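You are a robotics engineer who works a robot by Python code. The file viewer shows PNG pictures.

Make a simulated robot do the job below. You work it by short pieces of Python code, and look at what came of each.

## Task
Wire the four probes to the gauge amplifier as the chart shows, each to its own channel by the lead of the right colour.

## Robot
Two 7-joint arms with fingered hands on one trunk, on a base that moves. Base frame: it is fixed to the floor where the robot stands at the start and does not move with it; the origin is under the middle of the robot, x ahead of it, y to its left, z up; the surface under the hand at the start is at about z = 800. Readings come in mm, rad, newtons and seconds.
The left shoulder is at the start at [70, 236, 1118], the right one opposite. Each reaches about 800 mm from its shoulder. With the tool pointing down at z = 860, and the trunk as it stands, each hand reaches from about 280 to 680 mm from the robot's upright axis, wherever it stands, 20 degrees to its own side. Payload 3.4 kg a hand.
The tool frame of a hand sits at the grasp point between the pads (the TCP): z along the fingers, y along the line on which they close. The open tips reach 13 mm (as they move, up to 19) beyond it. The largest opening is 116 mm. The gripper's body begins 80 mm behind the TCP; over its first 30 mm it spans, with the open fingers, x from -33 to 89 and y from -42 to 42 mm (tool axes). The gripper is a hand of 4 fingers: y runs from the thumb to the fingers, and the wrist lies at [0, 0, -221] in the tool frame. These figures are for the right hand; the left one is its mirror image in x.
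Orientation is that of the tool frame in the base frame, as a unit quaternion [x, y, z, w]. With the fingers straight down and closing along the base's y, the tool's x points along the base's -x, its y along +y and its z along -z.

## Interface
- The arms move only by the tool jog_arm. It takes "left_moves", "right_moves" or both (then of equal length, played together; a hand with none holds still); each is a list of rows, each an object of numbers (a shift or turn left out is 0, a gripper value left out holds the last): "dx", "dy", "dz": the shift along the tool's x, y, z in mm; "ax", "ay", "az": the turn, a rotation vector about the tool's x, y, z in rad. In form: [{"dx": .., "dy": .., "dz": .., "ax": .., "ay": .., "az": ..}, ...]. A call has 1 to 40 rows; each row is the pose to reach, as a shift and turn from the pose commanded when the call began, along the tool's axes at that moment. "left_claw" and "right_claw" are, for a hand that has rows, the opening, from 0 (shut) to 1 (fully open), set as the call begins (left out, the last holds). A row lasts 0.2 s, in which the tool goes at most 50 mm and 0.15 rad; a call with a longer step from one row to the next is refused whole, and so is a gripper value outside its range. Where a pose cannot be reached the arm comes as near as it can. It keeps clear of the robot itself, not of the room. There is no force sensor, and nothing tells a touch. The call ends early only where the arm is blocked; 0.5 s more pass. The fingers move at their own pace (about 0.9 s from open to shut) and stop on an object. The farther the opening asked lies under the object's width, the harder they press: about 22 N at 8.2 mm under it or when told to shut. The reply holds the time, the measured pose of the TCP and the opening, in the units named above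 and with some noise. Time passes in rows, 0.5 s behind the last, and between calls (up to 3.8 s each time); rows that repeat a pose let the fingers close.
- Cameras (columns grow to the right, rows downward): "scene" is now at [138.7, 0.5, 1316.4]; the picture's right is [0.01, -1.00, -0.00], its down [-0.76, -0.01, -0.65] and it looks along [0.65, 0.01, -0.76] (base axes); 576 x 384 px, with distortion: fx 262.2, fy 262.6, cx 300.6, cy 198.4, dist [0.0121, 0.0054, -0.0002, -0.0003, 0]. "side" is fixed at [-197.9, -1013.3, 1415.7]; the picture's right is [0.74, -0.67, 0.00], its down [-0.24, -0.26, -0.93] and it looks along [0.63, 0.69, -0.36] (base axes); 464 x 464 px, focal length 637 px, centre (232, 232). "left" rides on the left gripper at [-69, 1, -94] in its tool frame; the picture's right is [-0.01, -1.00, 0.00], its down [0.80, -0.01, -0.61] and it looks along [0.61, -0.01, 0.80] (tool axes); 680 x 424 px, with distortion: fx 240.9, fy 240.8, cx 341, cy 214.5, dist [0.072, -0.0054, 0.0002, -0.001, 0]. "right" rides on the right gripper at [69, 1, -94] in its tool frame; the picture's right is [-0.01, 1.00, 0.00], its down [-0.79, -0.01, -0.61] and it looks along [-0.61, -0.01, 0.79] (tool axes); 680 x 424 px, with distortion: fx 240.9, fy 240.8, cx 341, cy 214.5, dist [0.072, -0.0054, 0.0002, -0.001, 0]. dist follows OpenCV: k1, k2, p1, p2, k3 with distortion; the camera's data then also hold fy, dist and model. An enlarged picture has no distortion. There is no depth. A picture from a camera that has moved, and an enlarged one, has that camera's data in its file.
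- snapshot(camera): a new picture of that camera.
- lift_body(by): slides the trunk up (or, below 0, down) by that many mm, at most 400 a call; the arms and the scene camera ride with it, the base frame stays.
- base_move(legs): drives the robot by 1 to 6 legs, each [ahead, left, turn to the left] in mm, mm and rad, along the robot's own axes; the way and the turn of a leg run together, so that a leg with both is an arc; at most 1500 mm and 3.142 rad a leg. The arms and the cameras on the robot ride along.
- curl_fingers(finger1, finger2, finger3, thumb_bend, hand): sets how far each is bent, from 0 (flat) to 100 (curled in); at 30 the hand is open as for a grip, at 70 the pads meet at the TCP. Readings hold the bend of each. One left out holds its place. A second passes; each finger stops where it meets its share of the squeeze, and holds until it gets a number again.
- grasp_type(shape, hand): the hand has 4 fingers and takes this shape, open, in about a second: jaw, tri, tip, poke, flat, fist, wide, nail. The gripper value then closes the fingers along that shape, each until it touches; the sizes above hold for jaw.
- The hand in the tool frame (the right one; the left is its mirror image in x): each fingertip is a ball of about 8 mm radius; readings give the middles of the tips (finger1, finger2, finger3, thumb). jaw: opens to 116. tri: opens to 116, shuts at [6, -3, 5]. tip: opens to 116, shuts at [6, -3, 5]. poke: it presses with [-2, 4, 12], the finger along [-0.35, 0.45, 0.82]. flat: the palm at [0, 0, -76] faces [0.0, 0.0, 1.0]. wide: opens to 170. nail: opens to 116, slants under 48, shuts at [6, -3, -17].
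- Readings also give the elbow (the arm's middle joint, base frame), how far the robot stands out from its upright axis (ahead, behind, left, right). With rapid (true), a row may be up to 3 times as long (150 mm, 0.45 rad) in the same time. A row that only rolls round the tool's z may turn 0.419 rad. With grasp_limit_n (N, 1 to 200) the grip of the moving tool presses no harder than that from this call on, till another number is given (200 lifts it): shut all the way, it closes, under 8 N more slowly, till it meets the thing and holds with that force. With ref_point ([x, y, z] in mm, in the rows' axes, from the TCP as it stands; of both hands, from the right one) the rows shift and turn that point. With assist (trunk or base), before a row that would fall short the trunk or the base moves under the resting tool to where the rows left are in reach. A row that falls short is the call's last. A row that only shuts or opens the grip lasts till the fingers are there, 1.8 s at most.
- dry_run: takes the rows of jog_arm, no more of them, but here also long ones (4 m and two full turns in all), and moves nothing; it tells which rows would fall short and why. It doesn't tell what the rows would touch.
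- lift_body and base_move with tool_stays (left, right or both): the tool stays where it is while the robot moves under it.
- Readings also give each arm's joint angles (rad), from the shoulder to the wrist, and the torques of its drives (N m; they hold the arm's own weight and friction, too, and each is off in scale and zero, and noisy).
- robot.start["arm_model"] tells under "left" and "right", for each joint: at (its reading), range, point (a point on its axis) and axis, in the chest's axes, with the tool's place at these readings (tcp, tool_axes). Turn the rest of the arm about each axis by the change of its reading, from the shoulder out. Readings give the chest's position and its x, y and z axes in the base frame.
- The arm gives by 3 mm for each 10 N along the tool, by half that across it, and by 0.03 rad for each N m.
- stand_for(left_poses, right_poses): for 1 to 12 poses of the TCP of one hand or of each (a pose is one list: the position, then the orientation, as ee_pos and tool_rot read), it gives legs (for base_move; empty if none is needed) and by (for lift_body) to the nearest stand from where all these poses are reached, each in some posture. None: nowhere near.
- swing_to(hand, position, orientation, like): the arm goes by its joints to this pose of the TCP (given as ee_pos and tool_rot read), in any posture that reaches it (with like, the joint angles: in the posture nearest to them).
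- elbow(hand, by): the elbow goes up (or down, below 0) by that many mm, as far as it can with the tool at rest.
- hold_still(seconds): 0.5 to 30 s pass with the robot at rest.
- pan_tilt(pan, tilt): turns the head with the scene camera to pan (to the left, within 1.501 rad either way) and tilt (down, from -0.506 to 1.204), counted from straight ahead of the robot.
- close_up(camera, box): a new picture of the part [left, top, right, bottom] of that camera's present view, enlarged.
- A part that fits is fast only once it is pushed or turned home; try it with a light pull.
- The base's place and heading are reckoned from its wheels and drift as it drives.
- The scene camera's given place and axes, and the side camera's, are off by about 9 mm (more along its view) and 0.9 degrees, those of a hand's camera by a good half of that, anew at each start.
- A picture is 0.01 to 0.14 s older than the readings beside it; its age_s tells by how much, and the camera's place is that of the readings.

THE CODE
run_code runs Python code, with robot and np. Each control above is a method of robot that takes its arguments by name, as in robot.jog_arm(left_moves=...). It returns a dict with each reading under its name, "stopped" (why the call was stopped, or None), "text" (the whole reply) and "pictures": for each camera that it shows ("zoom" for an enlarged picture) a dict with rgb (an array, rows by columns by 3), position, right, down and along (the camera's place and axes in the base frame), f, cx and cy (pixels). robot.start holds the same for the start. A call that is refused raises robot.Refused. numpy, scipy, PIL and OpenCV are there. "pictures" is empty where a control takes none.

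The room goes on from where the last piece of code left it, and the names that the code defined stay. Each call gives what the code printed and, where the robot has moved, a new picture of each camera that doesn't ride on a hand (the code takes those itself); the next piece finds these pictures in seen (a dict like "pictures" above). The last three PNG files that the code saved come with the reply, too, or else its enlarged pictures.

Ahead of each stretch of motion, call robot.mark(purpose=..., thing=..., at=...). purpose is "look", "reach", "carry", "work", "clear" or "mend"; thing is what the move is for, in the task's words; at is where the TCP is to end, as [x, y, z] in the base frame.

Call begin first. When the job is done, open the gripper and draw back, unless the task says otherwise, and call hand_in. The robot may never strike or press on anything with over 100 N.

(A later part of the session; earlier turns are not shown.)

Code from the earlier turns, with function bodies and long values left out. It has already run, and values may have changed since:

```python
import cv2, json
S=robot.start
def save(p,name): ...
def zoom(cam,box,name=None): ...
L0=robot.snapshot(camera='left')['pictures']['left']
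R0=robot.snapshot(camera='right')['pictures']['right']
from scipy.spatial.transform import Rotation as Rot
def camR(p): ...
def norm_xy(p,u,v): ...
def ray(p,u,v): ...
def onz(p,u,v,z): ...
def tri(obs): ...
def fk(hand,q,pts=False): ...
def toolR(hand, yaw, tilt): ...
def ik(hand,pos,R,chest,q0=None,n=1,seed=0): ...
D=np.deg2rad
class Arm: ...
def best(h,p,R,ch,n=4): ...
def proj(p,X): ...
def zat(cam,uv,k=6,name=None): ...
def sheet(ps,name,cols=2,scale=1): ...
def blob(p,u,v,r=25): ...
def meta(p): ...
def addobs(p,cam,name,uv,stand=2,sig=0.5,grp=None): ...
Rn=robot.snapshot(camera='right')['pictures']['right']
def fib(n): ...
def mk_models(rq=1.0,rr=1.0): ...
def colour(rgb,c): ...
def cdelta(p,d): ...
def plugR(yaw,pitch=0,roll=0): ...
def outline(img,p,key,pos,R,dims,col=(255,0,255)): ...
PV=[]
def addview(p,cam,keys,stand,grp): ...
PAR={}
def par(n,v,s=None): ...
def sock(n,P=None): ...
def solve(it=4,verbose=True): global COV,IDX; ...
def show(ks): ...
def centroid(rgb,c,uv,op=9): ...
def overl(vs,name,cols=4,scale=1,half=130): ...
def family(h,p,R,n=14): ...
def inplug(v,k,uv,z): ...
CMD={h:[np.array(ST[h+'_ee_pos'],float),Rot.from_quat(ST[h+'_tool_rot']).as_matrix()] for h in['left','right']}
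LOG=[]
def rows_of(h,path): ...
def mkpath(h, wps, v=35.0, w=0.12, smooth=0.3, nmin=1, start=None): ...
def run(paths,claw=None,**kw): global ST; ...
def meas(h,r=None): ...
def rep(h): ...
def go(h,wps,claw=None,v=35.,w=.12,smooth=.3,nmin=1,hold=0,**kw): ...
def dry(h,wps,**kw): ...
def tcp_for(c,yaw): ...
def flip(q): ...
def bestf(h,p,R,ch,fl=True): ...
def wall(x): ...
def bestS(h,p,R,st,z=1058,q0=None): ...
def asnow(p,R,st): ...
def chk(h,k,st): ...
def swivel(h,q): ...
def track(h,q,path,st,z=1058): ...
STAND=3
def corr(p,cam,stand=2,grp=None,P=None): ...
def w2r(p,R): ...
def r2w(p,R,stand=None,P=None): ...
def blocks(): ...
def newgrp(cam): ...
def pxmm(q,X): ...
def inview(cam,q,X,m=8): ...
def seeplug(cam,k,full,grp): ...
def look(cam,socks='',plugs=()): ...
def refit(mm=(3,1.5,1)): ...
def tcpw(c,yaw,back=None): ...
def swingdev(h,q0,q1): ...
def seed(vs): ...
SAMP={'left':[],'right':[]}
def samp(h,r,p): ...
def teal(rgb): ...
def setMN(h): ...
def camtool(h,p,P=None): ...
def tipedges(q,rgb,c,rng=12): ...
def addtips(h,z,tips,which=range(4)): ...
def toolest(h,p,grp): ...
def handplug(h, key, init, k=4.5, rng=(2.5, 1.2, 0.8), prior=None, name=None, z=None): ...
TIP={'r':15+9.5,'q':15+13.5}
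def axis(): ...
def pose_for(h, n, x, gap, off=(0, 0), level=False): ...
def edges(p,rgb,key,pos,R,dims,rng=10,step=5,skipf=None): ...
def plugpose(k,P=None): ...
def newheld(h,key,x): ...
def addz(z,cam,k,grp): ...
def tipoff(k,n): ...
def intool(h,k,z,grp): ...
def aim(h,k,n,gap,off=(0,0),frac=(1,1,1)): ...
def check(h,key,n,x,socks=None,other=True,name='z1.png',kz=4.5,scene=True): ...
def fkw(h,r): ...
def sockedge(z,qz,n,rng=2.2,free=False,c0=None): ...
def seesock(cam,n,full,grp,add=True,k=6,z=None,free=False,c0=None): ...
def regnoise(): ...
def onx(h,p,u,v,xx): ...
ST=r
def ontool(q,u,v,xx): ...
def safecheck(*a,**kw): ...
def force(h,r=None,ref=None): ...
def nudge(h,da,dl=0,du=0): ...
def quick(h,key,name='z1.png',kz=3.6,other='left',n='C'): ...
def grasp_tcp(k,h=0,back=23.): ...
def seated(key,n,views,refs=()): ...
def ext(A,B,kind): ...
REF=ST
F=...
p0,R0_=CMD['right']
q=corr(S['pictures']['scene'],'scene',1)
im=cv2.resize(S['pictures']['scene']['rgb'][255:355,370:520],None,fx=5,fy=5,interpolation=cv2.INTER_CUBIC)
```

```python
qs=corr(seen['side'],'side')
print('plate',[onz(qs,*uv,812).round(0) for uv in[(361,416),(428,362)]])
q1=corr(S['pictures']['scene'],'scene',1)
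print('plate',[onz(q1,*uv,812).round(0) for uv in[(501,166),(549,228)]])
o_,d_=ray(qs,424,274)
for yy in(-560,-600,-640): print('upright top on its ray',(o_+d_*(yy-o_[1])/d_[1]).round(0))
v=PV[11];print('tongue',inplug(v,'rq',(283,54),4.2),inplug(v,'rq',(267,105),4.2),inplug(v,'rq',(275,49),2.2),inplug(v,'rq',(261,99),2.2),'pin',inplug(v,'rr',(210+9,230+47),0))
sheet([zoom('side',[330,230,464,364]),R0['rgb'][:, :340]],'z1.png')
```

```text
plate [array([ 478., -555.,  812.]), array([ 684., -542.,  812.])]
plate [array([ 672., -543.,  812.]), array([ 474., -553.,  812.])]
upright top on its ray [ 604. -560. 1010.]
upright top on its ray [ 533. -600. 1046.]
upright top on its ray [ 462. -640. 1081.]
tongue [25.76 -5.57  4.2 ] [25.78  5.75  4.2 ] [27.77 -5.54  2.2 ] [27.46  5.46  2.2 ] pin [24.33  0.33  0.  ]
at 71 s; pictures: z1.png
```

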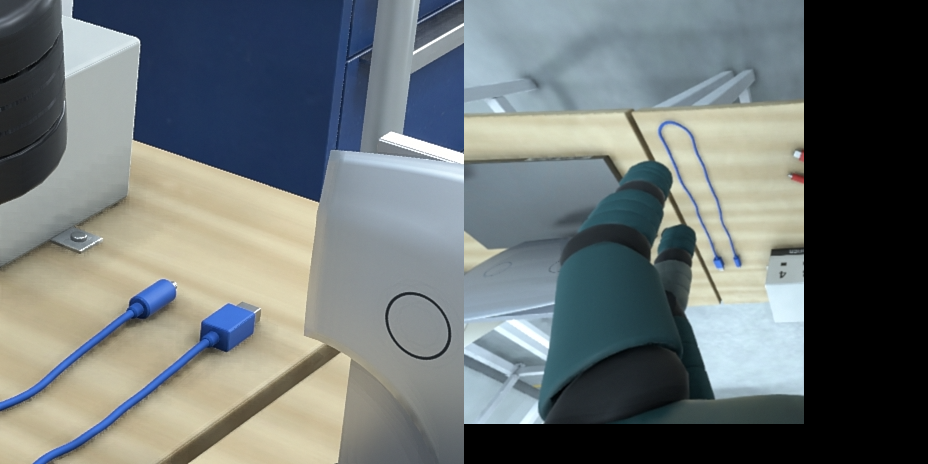

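```python
TIP['q']=27.8;TIP['r']=24.3
a=cv2.resize(Rn['rgb'][80:340,0:200],None,fx=3,fy=3,interpolation=cv2.INTER_CUBIC)
b=cv2.resize(S['pictures']['scene']['rgb'][60:240,460:576],None,fx=4,fy=4,interpolation=cv2.INTER_CUBIC)
c=cv2.resize(R0['rgb'][140:400,0:200],None,fx=3,fy=3,interpolation=cv2.INTER_CUBIC)
sheet([a,b,c],'z1.png',cols=3);save(zoom('side',[300,200,464,464-100]),'z2.png');save(zoom('side',[330,330,464,464]),'z3.png')
```

```text
at 71 s; pictures: z1.png, z2.png, z3.png
```

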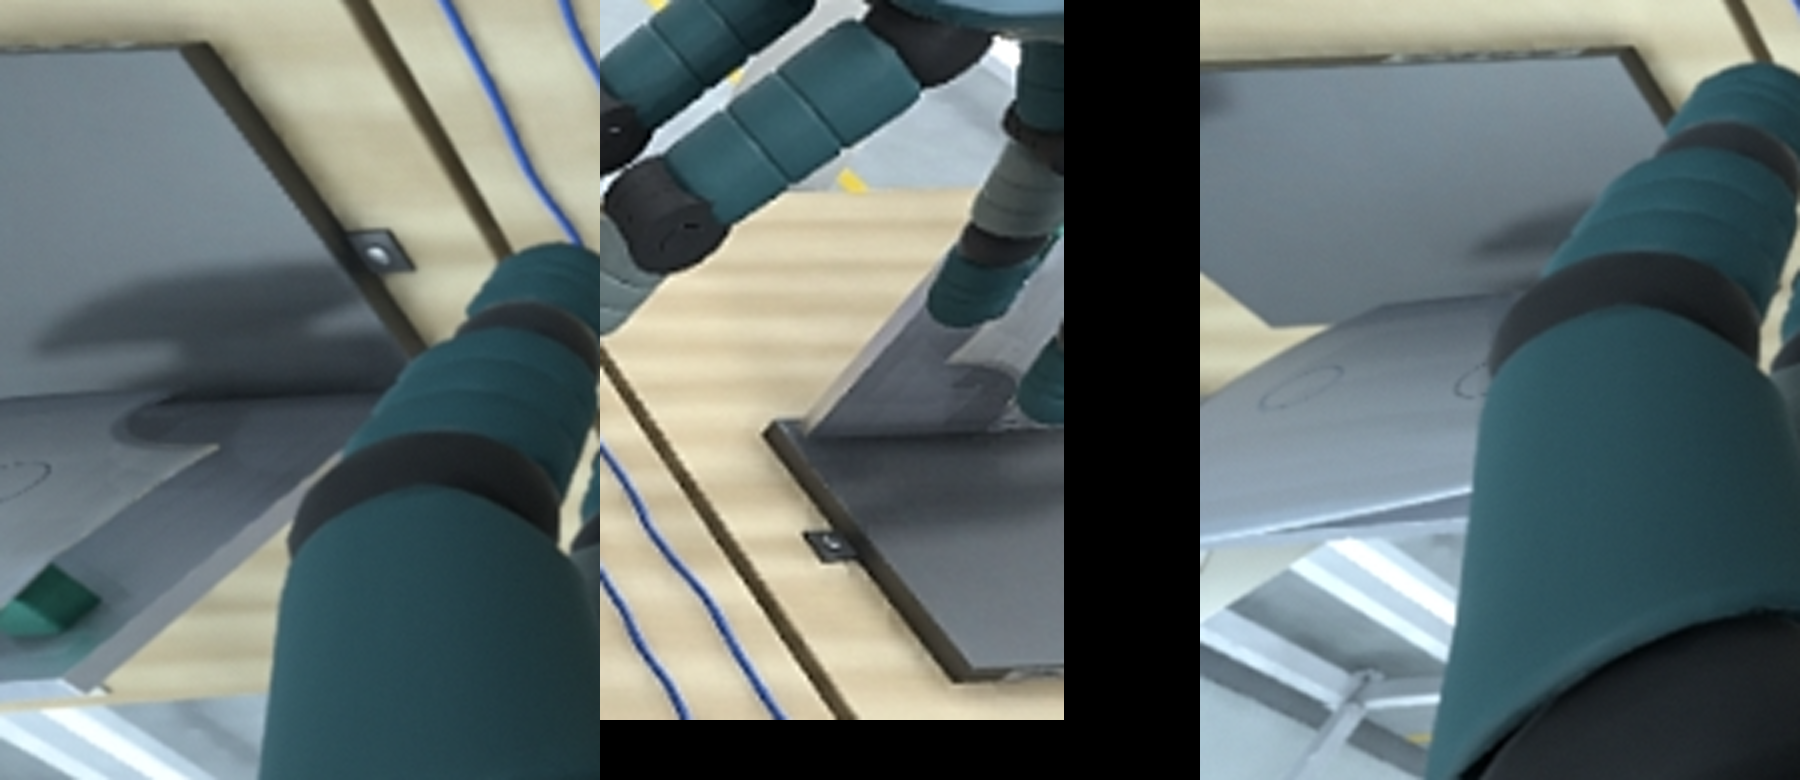

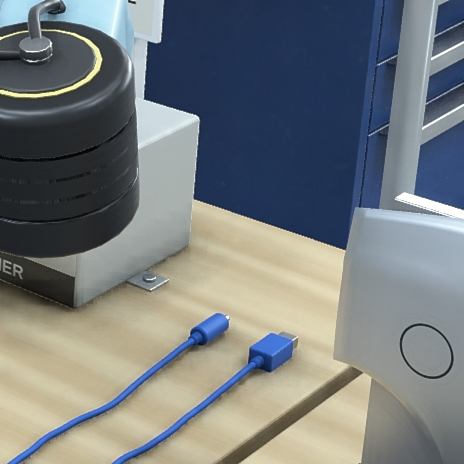

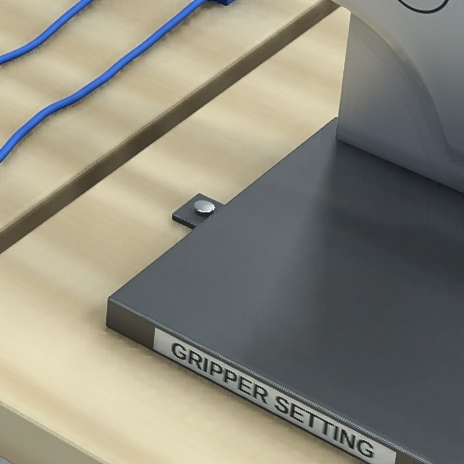

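```python
def basego(x1,y1,th1,**kw):
    global ST,STAND
    c0=np.array(ST['chest position']);C=np.array(ST['chest axes']);th0=np.arctan2(C[0,1],C[0,0])
    b0=c0-[3.5*np.cos(th0),3.5*np.sin(th0),0];al=plugR(-(th0+th1)/2)[:2,:2]@np.array([x1-b0[0],y1-b0[1]])
    r=robot.base_move(legs=[[float(al[0]),float(al[1]),float(th1-th0)]],**kw);ST=r;LOG.append(r);print(r['stopped'],r['robot x, y, heading'],r['chest position'],r['chest axes'][0],r['stands out'])
    c1=np.array(r['chest position']);C=np.array(r['chest axes']);th=np.arctan2(C[0,1],C[0,0]);Rz=plugR(th-th0)
    for h in CMD:
        p=Rz@(CMD[h][0]-[c0[0],c0[1],0])+[c1[0],c1[1],0];CMD[h]=[p,Rz@CMD[h][1]];print(h,p,meas(h)[0],1000*Rot.from_matrix(meas(h)[1]@CMD[h][1].T).as_rotvec(),r[h+'_elbow'])
    prev=PAR['st%d'%STAND].copy();STAND+=1;par('st%d'%STAND,prev,[3,3,.005]);return r
# the left hand rode along in the earlier step
Rz=plugR(.1858);CMD['left']=[Rz@(CMD['left'][0]-[112.5,0,0])+[197.5,-22.7,0],Rz@CMD['left'][1]]
robot.mark(purpose='reach',thing='red lead, flat plug',at=[482,-172,793])
basego(196,-126,0.)
par('PrqA',PAR['Prq'],[10,10,.3]);par('PrrA',PAR['Prr'],[10,10,.3])
f1,i1,v1=look('scene','ABD123',['rqA','rrA','yr','yq','br','bq'])
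seed(v1[:2]);refit();show(['st4','PrqA','Prq','PrrA','Prr']);overl(v1,'z1.png',cols=3)
f2=robot.snapshot(camera='right')['pictures']['right'];f3=robot.snapshot(camera='left')['pictures']['left'];sheet([f2,f3],'z2.png')
```

```text
None [194.8, -119.5, -0.01] [196.6, -126.2, 1060.0] [1.0, -0.0064, -0.0026] [628.0, 263.0, 415.0, 566.0]
left [ 759.64   94.76 1040.  ] [ 757.3   94.5 1040.1] [ 0.99 -1.74  1.93] [491.9, 221.6, 1171.4]
right [ 590.46 -458.39  915.  ] [ 592.1 -457.7  914.9] [ 7.97  4.07 -1.04] [343.3, -625.4, 1075.9]
  scene A off (left,up) [ 0.2 -0.8] size [ 0.01 -0.02] inl 0.88 OK
  scene B off (left,up) [ 0.21 -0.94] size [-0.02 -0.02] inl 0.90 OK
  scene D off (left,up) [-0.12 -0.65] size [ 0.04 -0.12] inl 0.93 OK
  scene 1 off (left,up) [-0.48 -0.66] size [ 0.   -0.01] inl 0.91 OK
  scene 2 off (left,up) [-0.6  -0.62] size [ 0.   -0.02] inl 0.89 OK
  scene 3 off (left,up) [-0.65 -0.9 ] size [-0.   -0.04] inl 0.86 OK
chi 0.12227007348185137 3848
chi 0.11963572779808898 4092
chi 0.11849519298060143 4090
chi 0.11848842018274608 4090
st4 [-0.1493  0.9002  0.0001] +- [0.4912 0.6012 0.0008]
PrqA [ 474.3454 -192.9621   -1.9455] +- [0.4697 0.3424 0.0082]
Prq [ 474.4991 -192.7847   -1.9479] +- [0.4501 0.3112 0.0032]
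PrrA [ 519.0772 -210.3623   -1.9492] +- [0.4786 0.3404 0.01  ]
Prr [ 518.9806 -210.4973   -1.9461] +- [0.456  0.3016 0.003 ]
at 72 s; pictures: scene, side, z1.png, z2.png
```

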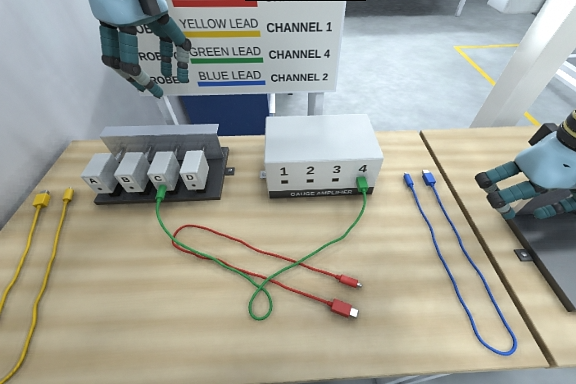

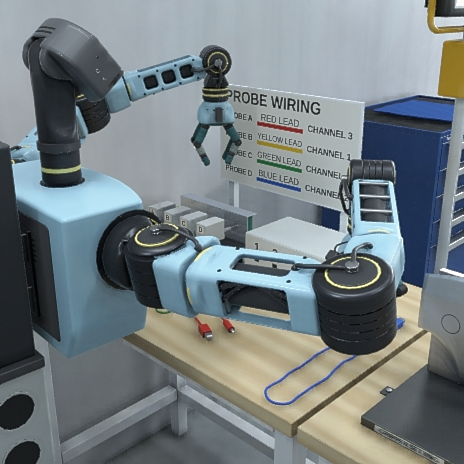

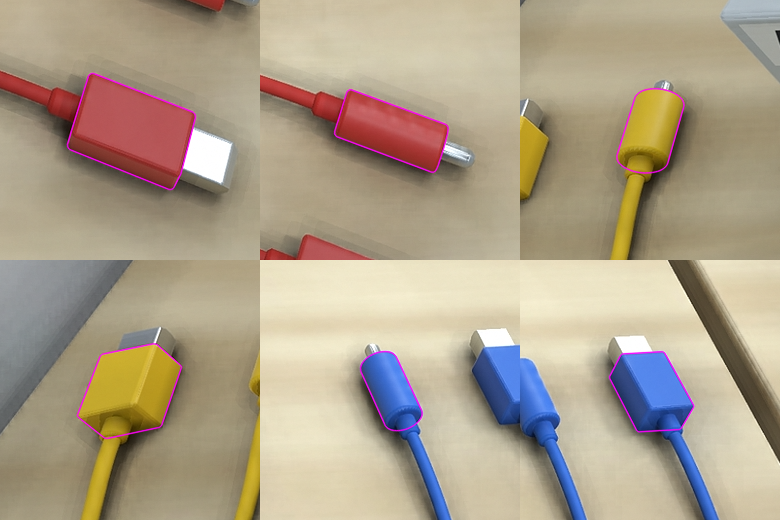

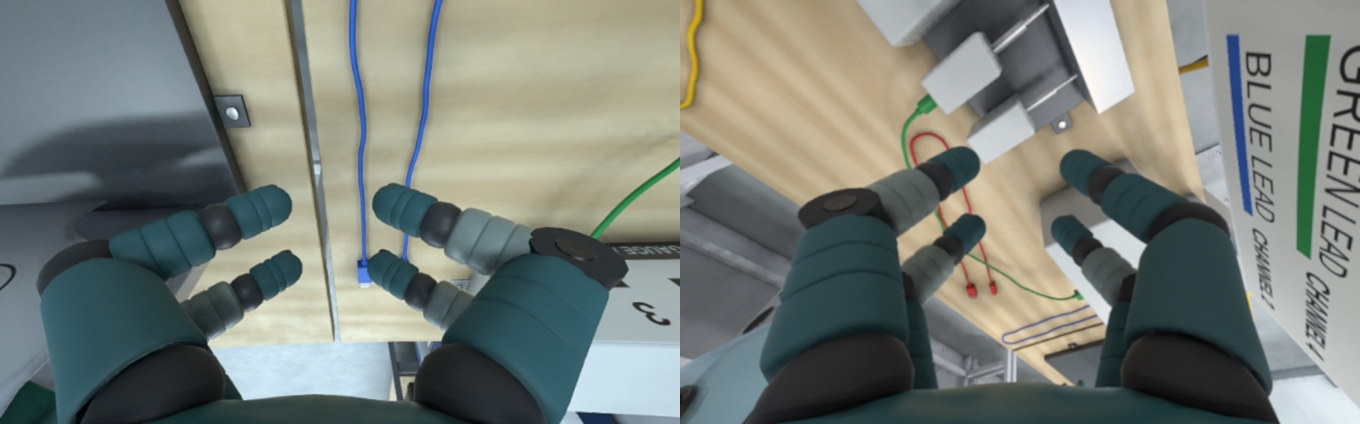

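```python
t,y=grasp_tcp('rq');print(t,np.degrees(y))
wp=[w2r([600,-50,965],toolR('left',D(-116),0)),w2r(t+[8,12,70],toolR('left',y,0)),w2r(t+[0,0,35],toolR('left',y,0))]
dry('left',wp+[w2r(t,toolR('left',y,0)),w2r([560,-185,885],toolR('left',D(-50),0)),w2r([682,-201,840],toolR('left',D(3),0))])
r=robot.grasp_type(shape='nail',hand='left');ST=r
r=go('left',wp,claw=.25,v=36,smooth=.7,hold=1);print(r['left_elbow'])
f,i,v=look('left','',['rq','rr']);samp('left',ST,f);samp('left',LOG[-2],f3);samp('left',S,L0);print(np.array2string(np.array(SAMP['left']),precision=4))
ft=zoom('left',[190,150,490,337]);save(f,'z1.png')
```

```text
[ 482.97 -171.4   791.72] -111.6072657487799
every row is in reach
left fingertips at the last pose, as now bent (base frame): [[663.0, -227.0, 835.0], [701.0, -225.0, 836.0], [699.0, -175.0, 836.0], [661.0, -176.0, 836.0]]
left t 77.3 pos [ 481.2 -171.2  825.9] err [-1.91  1.13 -0.82] rot err mrad [ 1.12 -1.65  4.58] w 28.2 
  tips [[-19.4, 22.7, -16.9], [19.5, 22.7, -16.6], [18.6, -23.0, -16.9], [-19.8, -21.5, -17.1]] bend [64.0, 64.0, 64.0, 48.0] 
  q [1.951, 0.106, -1.862, 2.035, -1.33, 1.194, 1.461] tq [9.51, 0.88, 4.2, -1.61, 0.06, 0.14, -0.14] chest z 1059.0
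[523.8, 108.8, 1153.9]
[[-68.8137   2.1    -93.2378  -0.5095   0.513   -1.5185]
 [-69.4835   0.7955 -93.2863  -0.5094   0.5138  -1.5195]
 [-69.4106   0.4718 -94.6803  -0.5097   0.5131  -1.5193]
 [-68.8137   2.1    -93.2378  -0.5095   0.513   -1.5185]]
at 77 s; pictures: scene, side, z1.png
```

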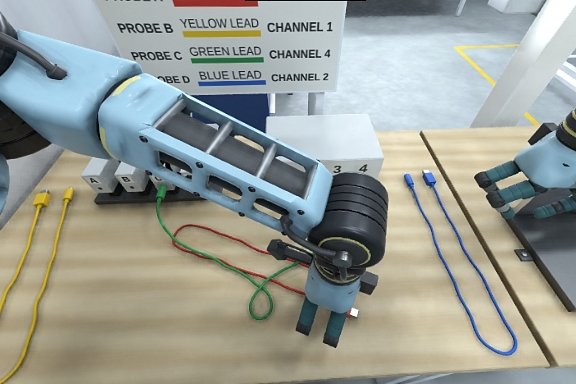

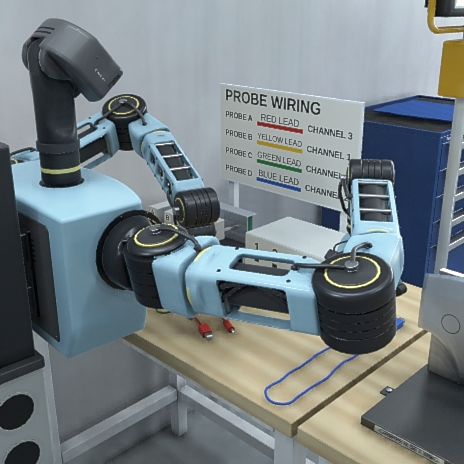

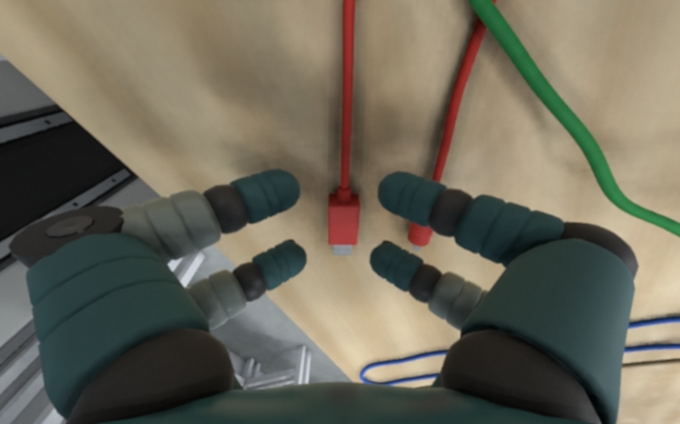

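```python
SAMP['left'].pop();setMN('left')
PV[:]=[u for u in PV if u is not v[1]]
im=addtips('left',ft,ST['left_fingertips']);
g=v[0]['grp'];seed([v[0]]);refit();show(['left','mleft','n'+g,'zt','rtip','dims'])
pe,Re=toolest('left',f,g);print('plug in tool',Re.T@(plugpose('rq')[0]-pe),'tool-cmd',pe-r2w(*CMD['left'])[0])
x,z,im2=handplug('left','rq',np.r_[Re.T@(plugpose('rq')[0]-pe),0,0,0],k=4,prior=[3,3,3,.05,.05,.05])
sheet([im,im2],'z1.png')
```

```text
chi 0.12548276201247677 4171
chi 0.11856099955074038 4212
chi 0.11821613102111897 4211
chi 0.11829096442121624 4211
left [ 0.4923  2.1707  1.0987  0.      0.0085 -0.0072] +- [0.3876 0.3823 0.4253 0.0012 0.0013 0.0012]
mleft [-0.063  -0.5023  0.0781  0.0007  0.0001 -0.0004] +- [0.2934 0.2941 0.329  0.0014 0.0014 0.0015]
nleft60 [-0.5708  0.3925  0.1615 -0.0003 -0.0004  0.0001] +- [0.4548 0.4069 0.5356 0.0014 0.0015 0.0015]
zt [800.5637] +- [0.3165]
rtip [7.7006] +- [0.055]
dims [29.8419 17.7954 13.7599 29.8657 13.8145  1.3791  1.0841] +- [0.0657 0.0413 0.0739 0.0801 0.0214 0.0791 0.0856]
plug in tool [22.6  -2.72 18.28] tool-cmd [-2.31  0.88 -0.98]
plug in tool [22.87 -2.7  18.73] yaw,pitch(down+),roll deg [-0.15 -0.91  0.02] sd [0.14 0.03 0.19] [0.12 0.53 0.32] n 142 rms mm 0.07
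at 77 s; pictures: z1.png
```

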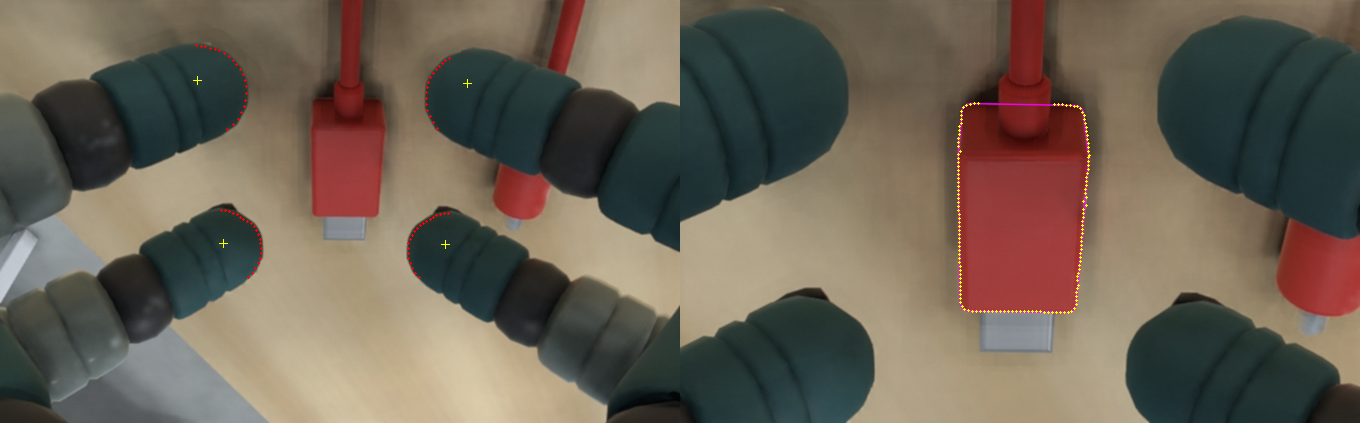

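```python
def pick(h,key,x,lat=.65,zdes=-15.9,xdes=22.8):
    sg=1 if h=='left' else -1;p,R=CMD[h]
    d=np.array([x[0]-sg*xdes,x[1]*lat,x[2]-zdes]);Rn=plugR(x[3])@R
    pl=p+R@np.array([x[0],x[1]*lat,x[2]]);tgt=pl-Rn@np.array([sg*xdes,0,zdes])
    r=go(h,[(tgt+[0,0,16],Rn),(tgt,Rn)],v=12,smooth=.9)
    x,z,im0=handplug(h,key,[sg*xdes,0,zdes,0,0,0],k=3,prior=[3,3,3,.05,.01,.01]);im1=im0
    ok=abs(x[1])<3.5 and x[2]<-14.6 and not r['stopped']
    if ok:
        r=run({h:[tuple(CMD[h])]},{h:.03})
        x,z,im1=handplug(h,key,x,k=3,prior=[3,3,3,.1,.03,.05 if key[1]=='q' else .001])
    else: print('NOT CLOSED')
    sheet([im0,im1],'z1.png');return x
x=pick('left','rq',x)
```

```text
left t 78.7 pos [ 482.8 -172.1  793.6] err [-1.97  0.97  1.51] rot err mrad [ 3.9  -2.19  7.16] w 28.2 
  tips [[-19.4, 22.7, -16.9], [19.5, 22.7, -16.6], [18.6, -23.0, -16.9], [-19.8, -21.5, -17.1]] bend [64.0, 64.0, 64.0, 48.0] 
  q [1.897, 0.07, -1.932, 2.012, -1.405, 1.138, 1.48] tq [8.99, 0.72, 4.02, -0.37, -0.03, 0.03, -0.04] chest z 1059.0
plug in tool [ 22.27  -0.23 -14.7 ] yaw,pitch(down+),roll deg [-0.15 -0.47 -0.11] sd [0.15 0.03 0.14] [0.12 0.32 0.28] n 126 rms mm 0.08
left t 80.8 pos [ 482.5 -172.1  793.7] err [-2.27  0.97  1.61] rot err mrad [ 1.12 -1.66  7.16] w 6.5 
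  tips [[-18.6, 6.1, -20.7], [17.7, 13.6, -16.5], [18.9, -14.6, -16.4], [-18.8, -7.7, -19.7]] bend [77.0, 71.0, 71.0, 51.0] 
  q [1.897, 0.07, -1.932, 2.014, -1.405, 1.138, 1.48] tq [9.88, 1.52, 4.39, -0.85, 0.04, 0.09, -0.09] chest z 1059.0
plug in tool [ 21.2    0.12 -15.25] yaw,pitch(down+),roll deg [-0.03  0.64 -0.37] sd [0.19 0.03 0.19] [0.14 0.42 0.31] n 97 rms mm 0.08
at 82 s; pictures: scene, side, z1.png
```

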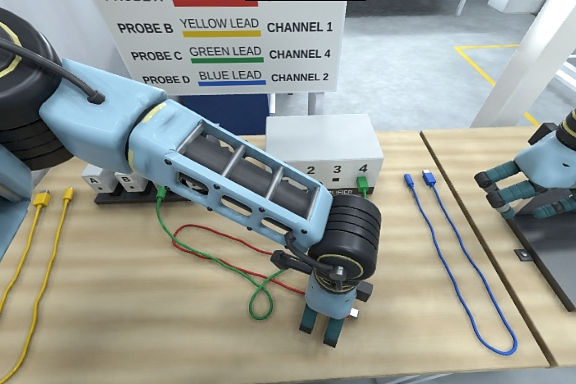

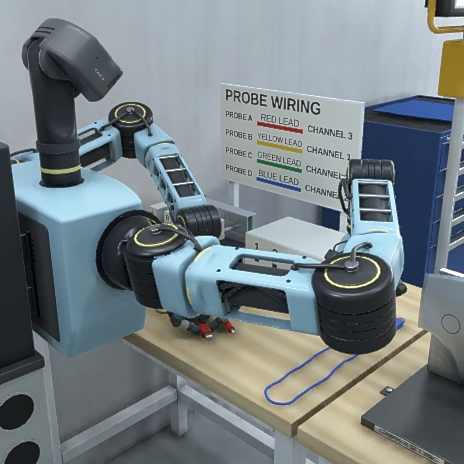

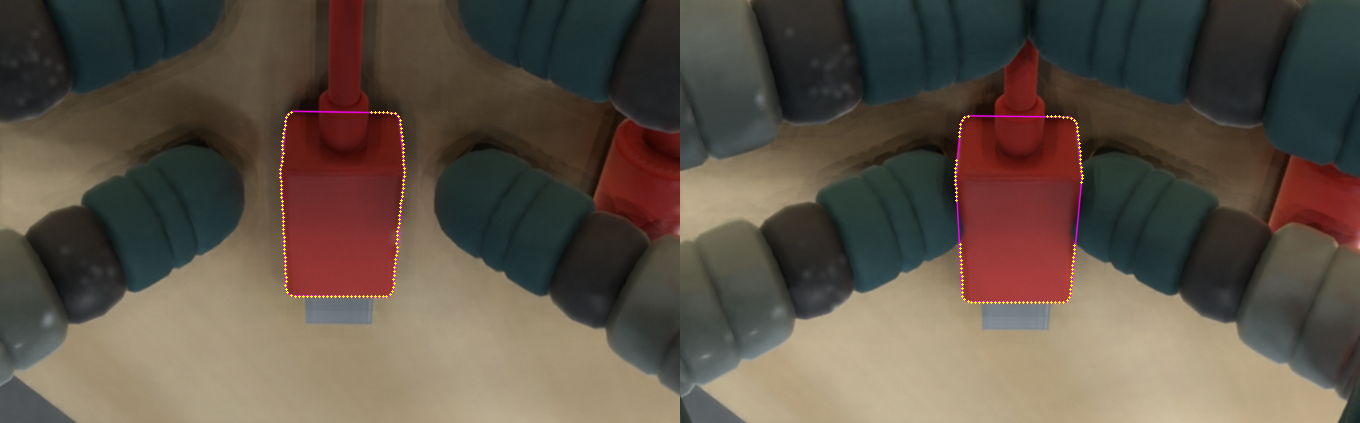

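```python
robot.mark(purpose='carry',thing='red lead, flat plug, to channel 3',at=[678,-201,840])
p0,R0_=CMD['left'];x[2]=-14.3;x[3:]=0;pt,Rt=w2r(*pose_for('left','3',x,10,off=(0,-.5)))
pa=mkpath('left',[(p0+[0,0,20],R0_)],v=10,smooth=0)
wp=[w2r([500,-168,858],toolR('left',D(-98),0)),w2r([555,-175,880],toolR('left',D(-55),0)),w2r([615,-195,866],toolR('left',D(-8),0)),(pt+[-14,-1,3],Rt),(pt,Rt)]
pb=mkpath('left',wp,v=22,w=.12,smooth=.5,start=pa[-1]);print(len(pb))
r=run({'left':pa+pb+[pb[-1]]})
k,x,o,e=safecheck('left','rq','3',x,'3',other=['side'],scene='D1',kz=3.3)
```

```text
22
left t 87.0 pos [ 654.3 -201.8  841.3] err [-0.37  1.1   0.69] rot err mrad [ 3.94  2.11 -1.03] w 5.0 
  tips [[-19.2, 9.9, -17.8], [19.1, 12.6, -15.3], [18.9, -12.7, -15.8], [-18.4, -9.9, -16.8]] bend [74.0, 71.0, 71.0, 50.0] 
  q [1.965, -0.091, -2.053, 1.288, -1.018, 1.232, 2.817] tq [12.42, 1.11, 3.63, -3.2, 0.04, -0.01, -0.15] chest z 1059.4
  left 3 off (left,up) [-0.17  0.6 ] size [0.03 0.02] inl 0.75 OK
plug in tool [ 21.13   0.13 -14.73] yaw,pitch(down+),roll deg [-0.31  0.29 -0.45] sd [0.22 0.03 0.22] [0.17 0.42 0.39] n 100 rms mm 0.08
  scene D off (left,up) [ 0.1  -0.23] size [ 0.03 -0.07] inl 0.95 OK
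  scene 1 off (left,up) [ 0.01 -0.43] size [ 0. -0.] inl 0.93 OK
chi 0.11877989698845105 4290
chi 0.11883273191808039 4290
tip gap,left,up [10.28  1.55  0.2 ] +- [0.53 0.17 0.35] yaw,pitch(down+),roll [-0.4   0.08 -0.19] +- [0.29 0.7  0.63]
in tool [ 21.42   0.13 -14.45] [-0.28  0.07 -0.37] tool-cmd [-0.79  1.72  0.63] [ 3.14  0.31 -1.86]
at 87 s; pictures: scene, side, z1.png
```

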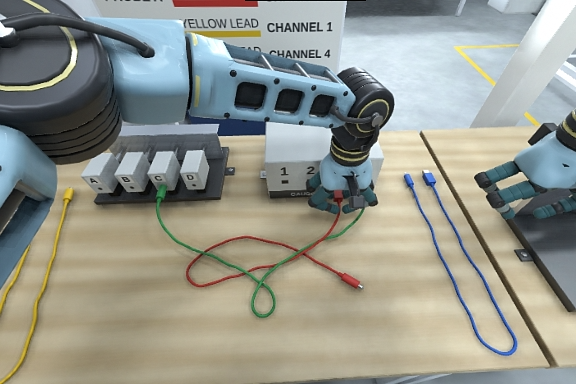

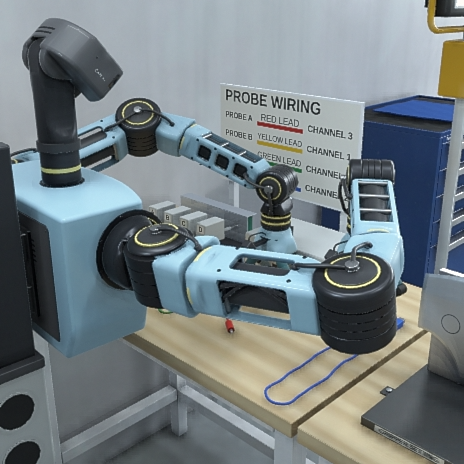

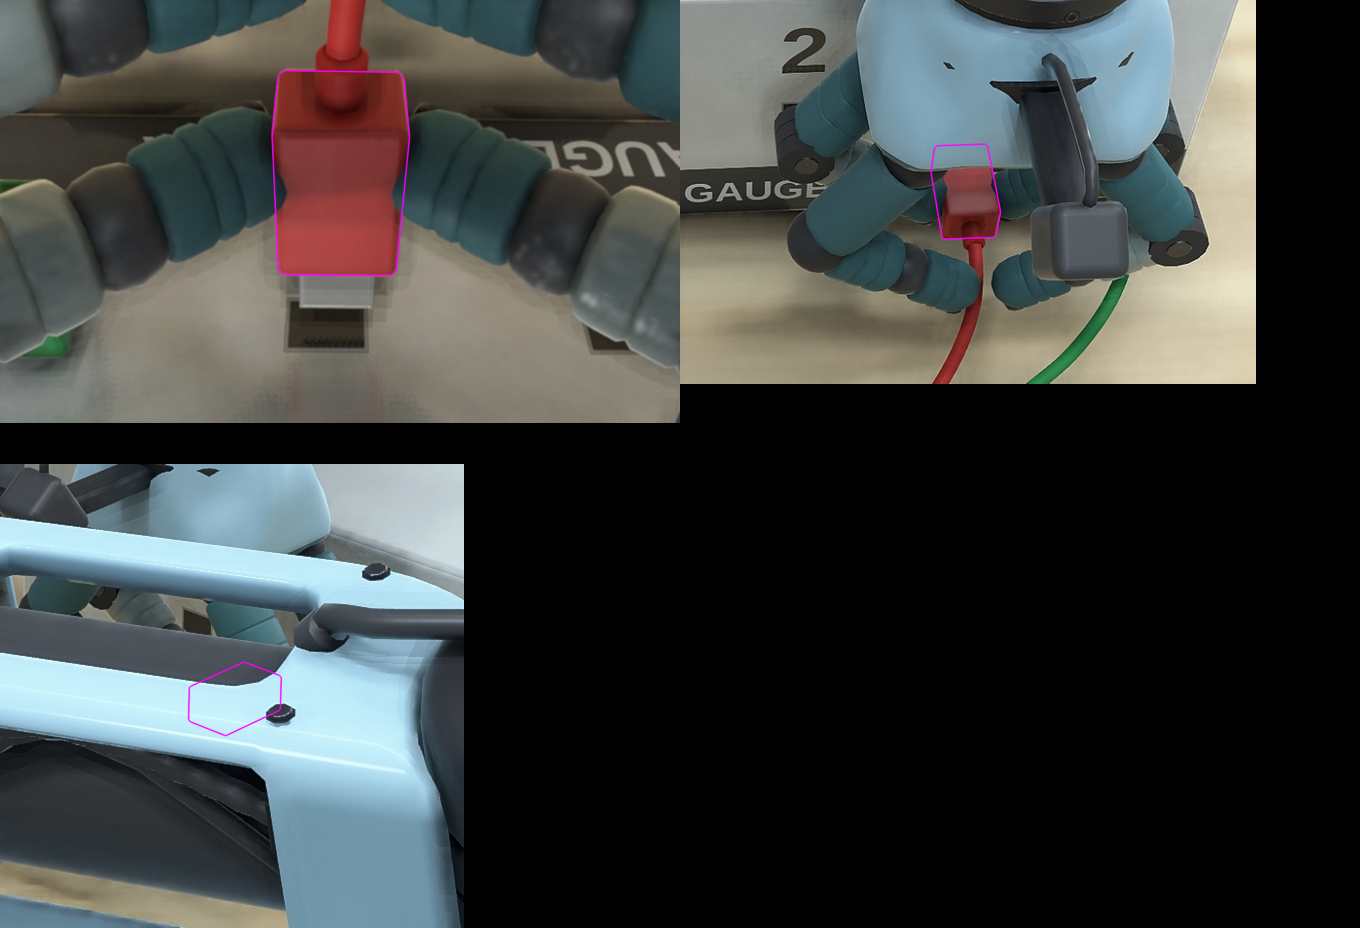

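```python
r=go('left',[aim('left',k,'3',2.,frac=(0,0,0))],v=3.5,smooth=.6)
k,x,o,e=safecheck('left','rq','3',x,'3',other=[],scene='D1',kz=3.3);REF=ST
```

```text
left t 88.4 pos [ 661.6 -204.2  840.4] err [-1.43 -0.23 -0.01] rot err mrad [ 1.94  2.06 -1.03] w 5.0 
  tips [[-19.2, 9.9, -17.8], [19.1, 12.6, -15.3], [18.9, -12.7, -15.8], [-18.4, -9.9, -16.8]] bend [74.0, 71.0, 71.0, 50.0] 
  q [1.948, -0.106, -2.053, 1.236, -1.016, 1.246, 2.789] tq [12.21, 1.1, 3.67, -3.47, 0.0, 0.08, -0.17] chest z 1059.4
  left 3 off (left,up) [ 1.2  -1.07] size [0.08 0.  ] inl 0.59 OK
plug in tool [ 21.08   0.17 -14.49] yaw,pitch(down+),roll deg [-0.4  -1.13 -0.27] sd [0.21 0.03 0.21] [0.17 0.45 0.4 ] n 101 rms mm 0.09
  scene D off (left,up) [0.   0.05] size [ 0.02 -0.05] inl 0.97 OK
  scene 1 off (left,up) [ 0.02 -0.15] size [0.   0.01] inl 0.91 OK
chi 0.11979786256744339 4371
chi 0.11929449947012198 4371
tip gap,left,up [ 1.95 -0.97  0.8 ] +- [0.52 0.16 0.37] yaw,pitch(down+),roll [-0.46 -1.19  0.14] +- [0.28 0.73 0.6 ]
in tool [ 21.29   0.19 -14.31] [-0.32 -1.24 -0.09] tool-cmd [-0.84  0.98  0.98] [ 3.88  1.08 -2.03]
at 89 s; pictures: scene, side, z1.png
```

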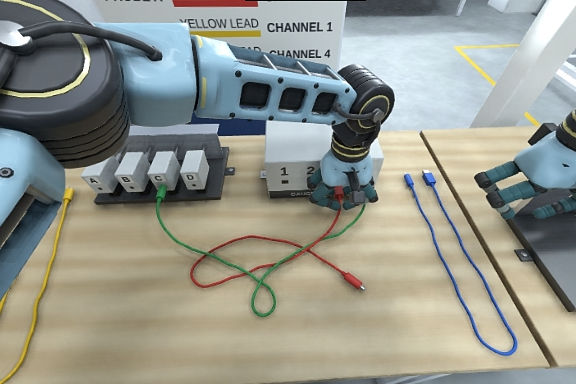

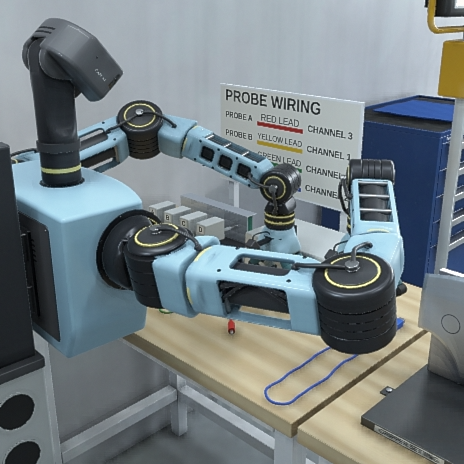

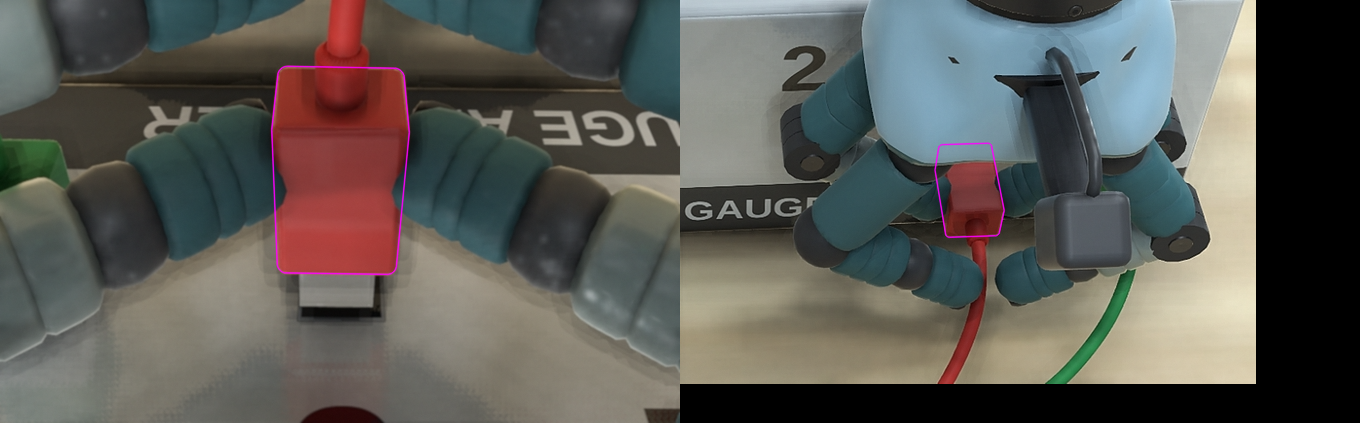

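```python
robot.mark(purpose='work',thing='red lead, flat plug, into channel 3',at=[680,-202,840])
r=go('left',[aim('left',k,'3',1.,off=(-.1,0),frac=(0,0,0)),aim('left',k,'3',-7.,off=(-.1,0),frac=(0,0,0))],v=2.,smooth=.2);force('left',ST,REF)
k,x,o,e=safecheck('left','rq','3',x,'3',other=[],scene='D1',kz=3.3)
```

```text
left t 90.2 pos [ 667.6 -201.6  840. ] err [-4.31  0.99  0.39] rot err mrad [ 2.    0.06 -3.03] w 5.0 
  tips [[-19.2, 9.9, -17.8], [19.1, 12.6, -15.3], [18.9, -12.7, -15.8], [-18.4, -9.9, -16.8]] bend [74.0, 71.0, 72.0, 50.0] 
  q [1.937, -0.11, -2.058, 1.208, -1.018, 1.251, 2.766] tq [13.28, 3.08, 2.7, -5.27, -1.06, -0.07, -0.1] chest z 1059.3
force on the plug (in,left,up) N [5.23 1.28 0.41]
  left 3 off (left,up) [1.14 0.34] size [-0.02 -0.  ] inl 0.45 rejected
plug in tool [ 20.94   0.28 -14.49] yaw,pitch(down+),roll deg [-0.95 -2.04 -0.19] sd [0.2  0.03 0.21] [0.16 0.47 0.41] n 101 rms mm 0.08
  scene D off (left,up) [-0.1  -0.04] size [-0.02 -0.01] inl 0.95 OK
  scene 1 off (left,up) [-0.09 -0.17] size [-0. -0.] inl 0.89 OK
chi 0.11987444984028536 4445
chi 0.11967724222563424 4449
tip gap,left,up [-4.09  0.09 -0.22] +- [0.64 0.28 0.66] yaw,pitch(down+),roll [-1.13 -1.97  0.01] +- [0.27 0.82 0.61]
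in tool [ 20.82   0.29 -14.61] [-0.93 -1.91 -0.13] tool-cmd [-3.25  1.57  0.05] [ 2.5  -1.   -3.25]
at 90 s; pictures: scene, side, z1.png
```

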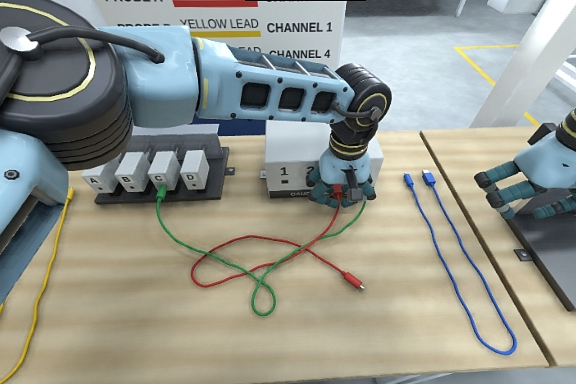

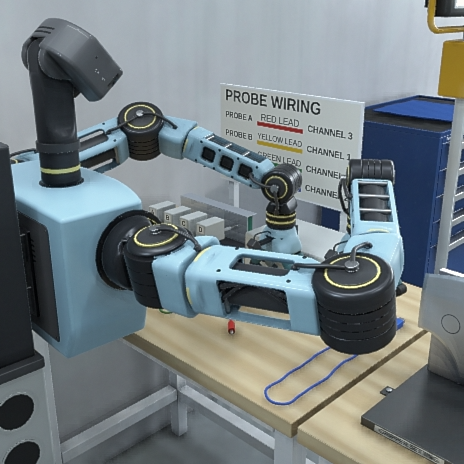

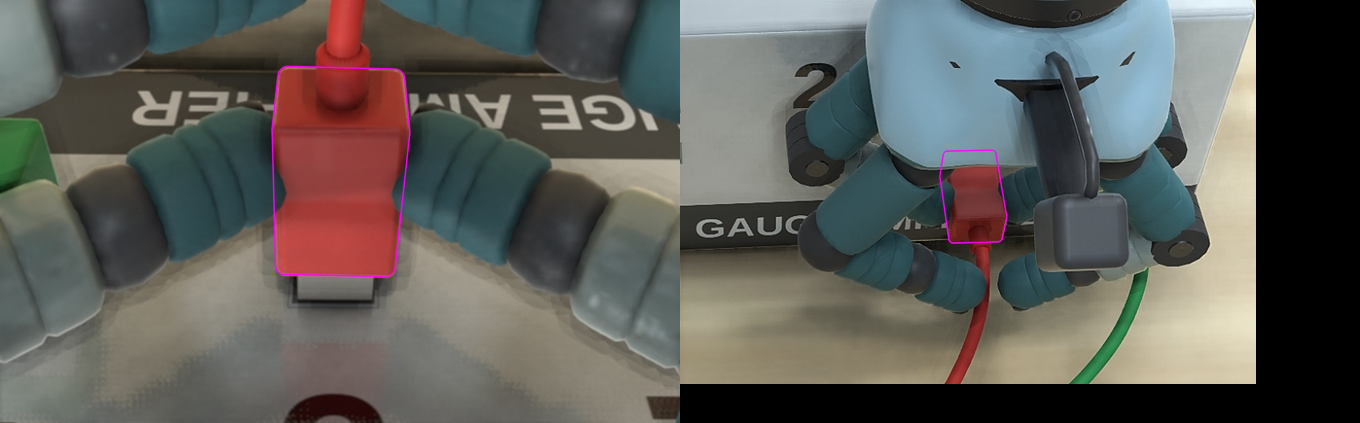

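```python
r=go('left',[nudge('left',13.,-1.,.4)],v=2.2,smooth=.2);F=force('left',ST,REF)
k,x,o,e=safecheck('left','rq','3',x,'2',other=[],scene='D1',kz=3.3)
```

```text
left t 92.0 pos [ 677.1 -203.2  841.7] err [-7.84 -0.36  1.69] rot err mrad [ 4.05 -1.88 -1.03] w 5.0 
  tips [[-19.2, 9.9, -17.8], [19.1, 12.6, -15.3], [18.9, -12.7, -15.8], [-18.4, -9.9, -16.8]] bend [74.0, 72.0, 71.0, 50.0] 
  q [1.913, -0.133, -2.059, 1.131, -1.016, 1.274, 2.726] tq [15.4, 5.88, 1.95, -9.99, -3.43, -2.13, -0.19] chest z 1059.9
force on the plug (in,left,up) N [20.04 -2.99 -0.75]
  left 2 not found
plug in tool [ 20.04   0.03 -14.82] yaw,pitch(down+),roll deg [ 0.17  0.22 -0.65] sd [0.21 0.03 0.22] [0.17 0.46 0.43] n 99 rms mm 0.11
  scene D off (left,up) [-0.04 -0.02] size [ 0.   -0.11] inl 0.93 OK
  scene 1 off (left,up) [-0.08 -0.21] size [-0.   -0.03] inl 0.84 OK
chi 0.12125129661990856 4530
chi 0.1216146324515165 4528
tip gap,left,up [-12.09  -0.15   0.62] +- [0.65 0.27 0.64] yaw,pitch(down+),roll [ 0.05  0.1  -0.24] +- [0.27 0.75 0.6 ]
in tool [ 20.09   0.03 -14.78] [ 0.25  0.22 -0.47] tool-cmd [-7.6   1.2   1.28] [ 4.1  -1.96 -3.32]
at 92 s; pictures: scene, side, z1.png
```

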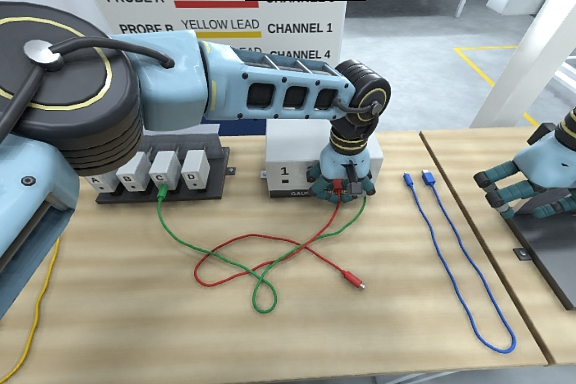

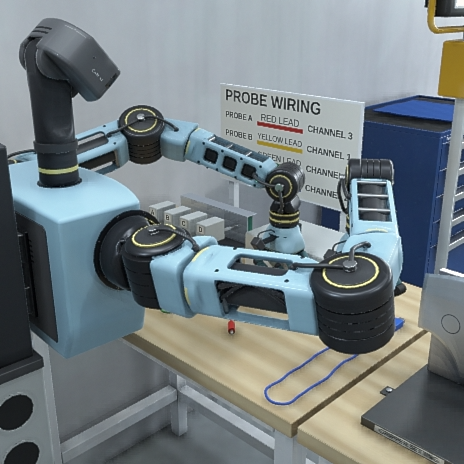

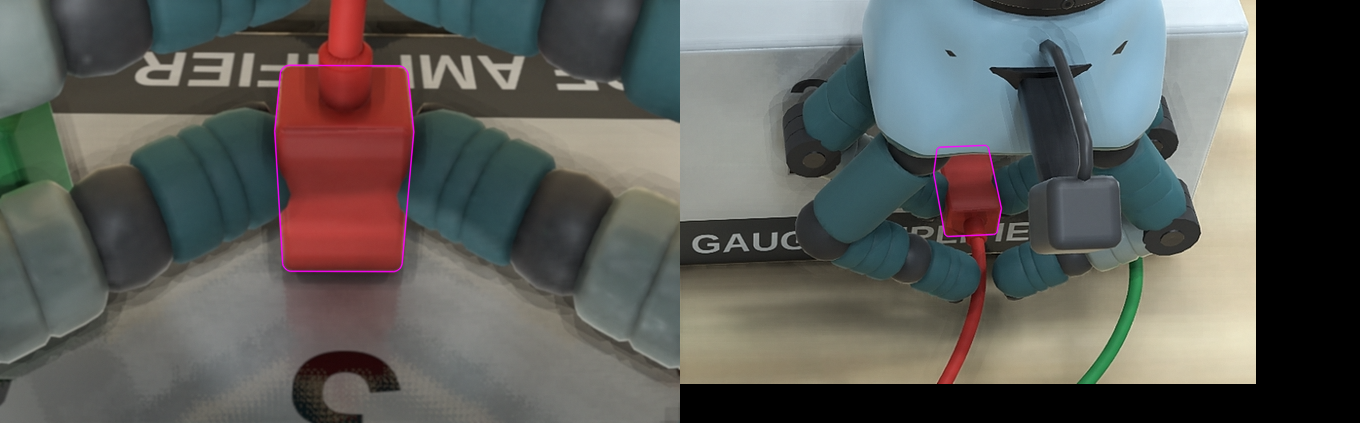

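```python
r=go('left',[nudge('left',-9.8,.4,.3)],v=3.5,smooth=.3);F=force('left',ST,REF)
x=quick('left','rq',other=None,kz=3.3)
```

```text
left t 93.1 pos [ 675.5 -202.3  840.6] err [0.36 0.7  0.29] rot err mrad [ 2.06 -1.94  0.97] w 5.0 
  tips [[-19.2, 9.9, -17.8], [19.1, 12.6, -15.3], [18.9, -12.7, -15.8], [-18.4, -9.9, -16.8]] bend [74.0, 72.0, 72.0, 50.0] 
  q [1.929, -0.119, -2.056, 1.173, -1.019, 1.262, 2.749] tq [12.07, 1.32, 3.68, -0.97, 0.82, 0.58, -0.08] chest z 1060.6
force on the plug (in,left,up) N [-4.7   0.92 -0.07]
plug in tool [ 21.22   0.18 -14.81] yaw,pitch(down+),roll deg [-0.19 -0.41 -0.63] sd [0.22 0.03 0.22] [0.18 0.48 0.45] n 99 rms mm 0.10
at 93 s; pictures: scene, side, z1.png
```

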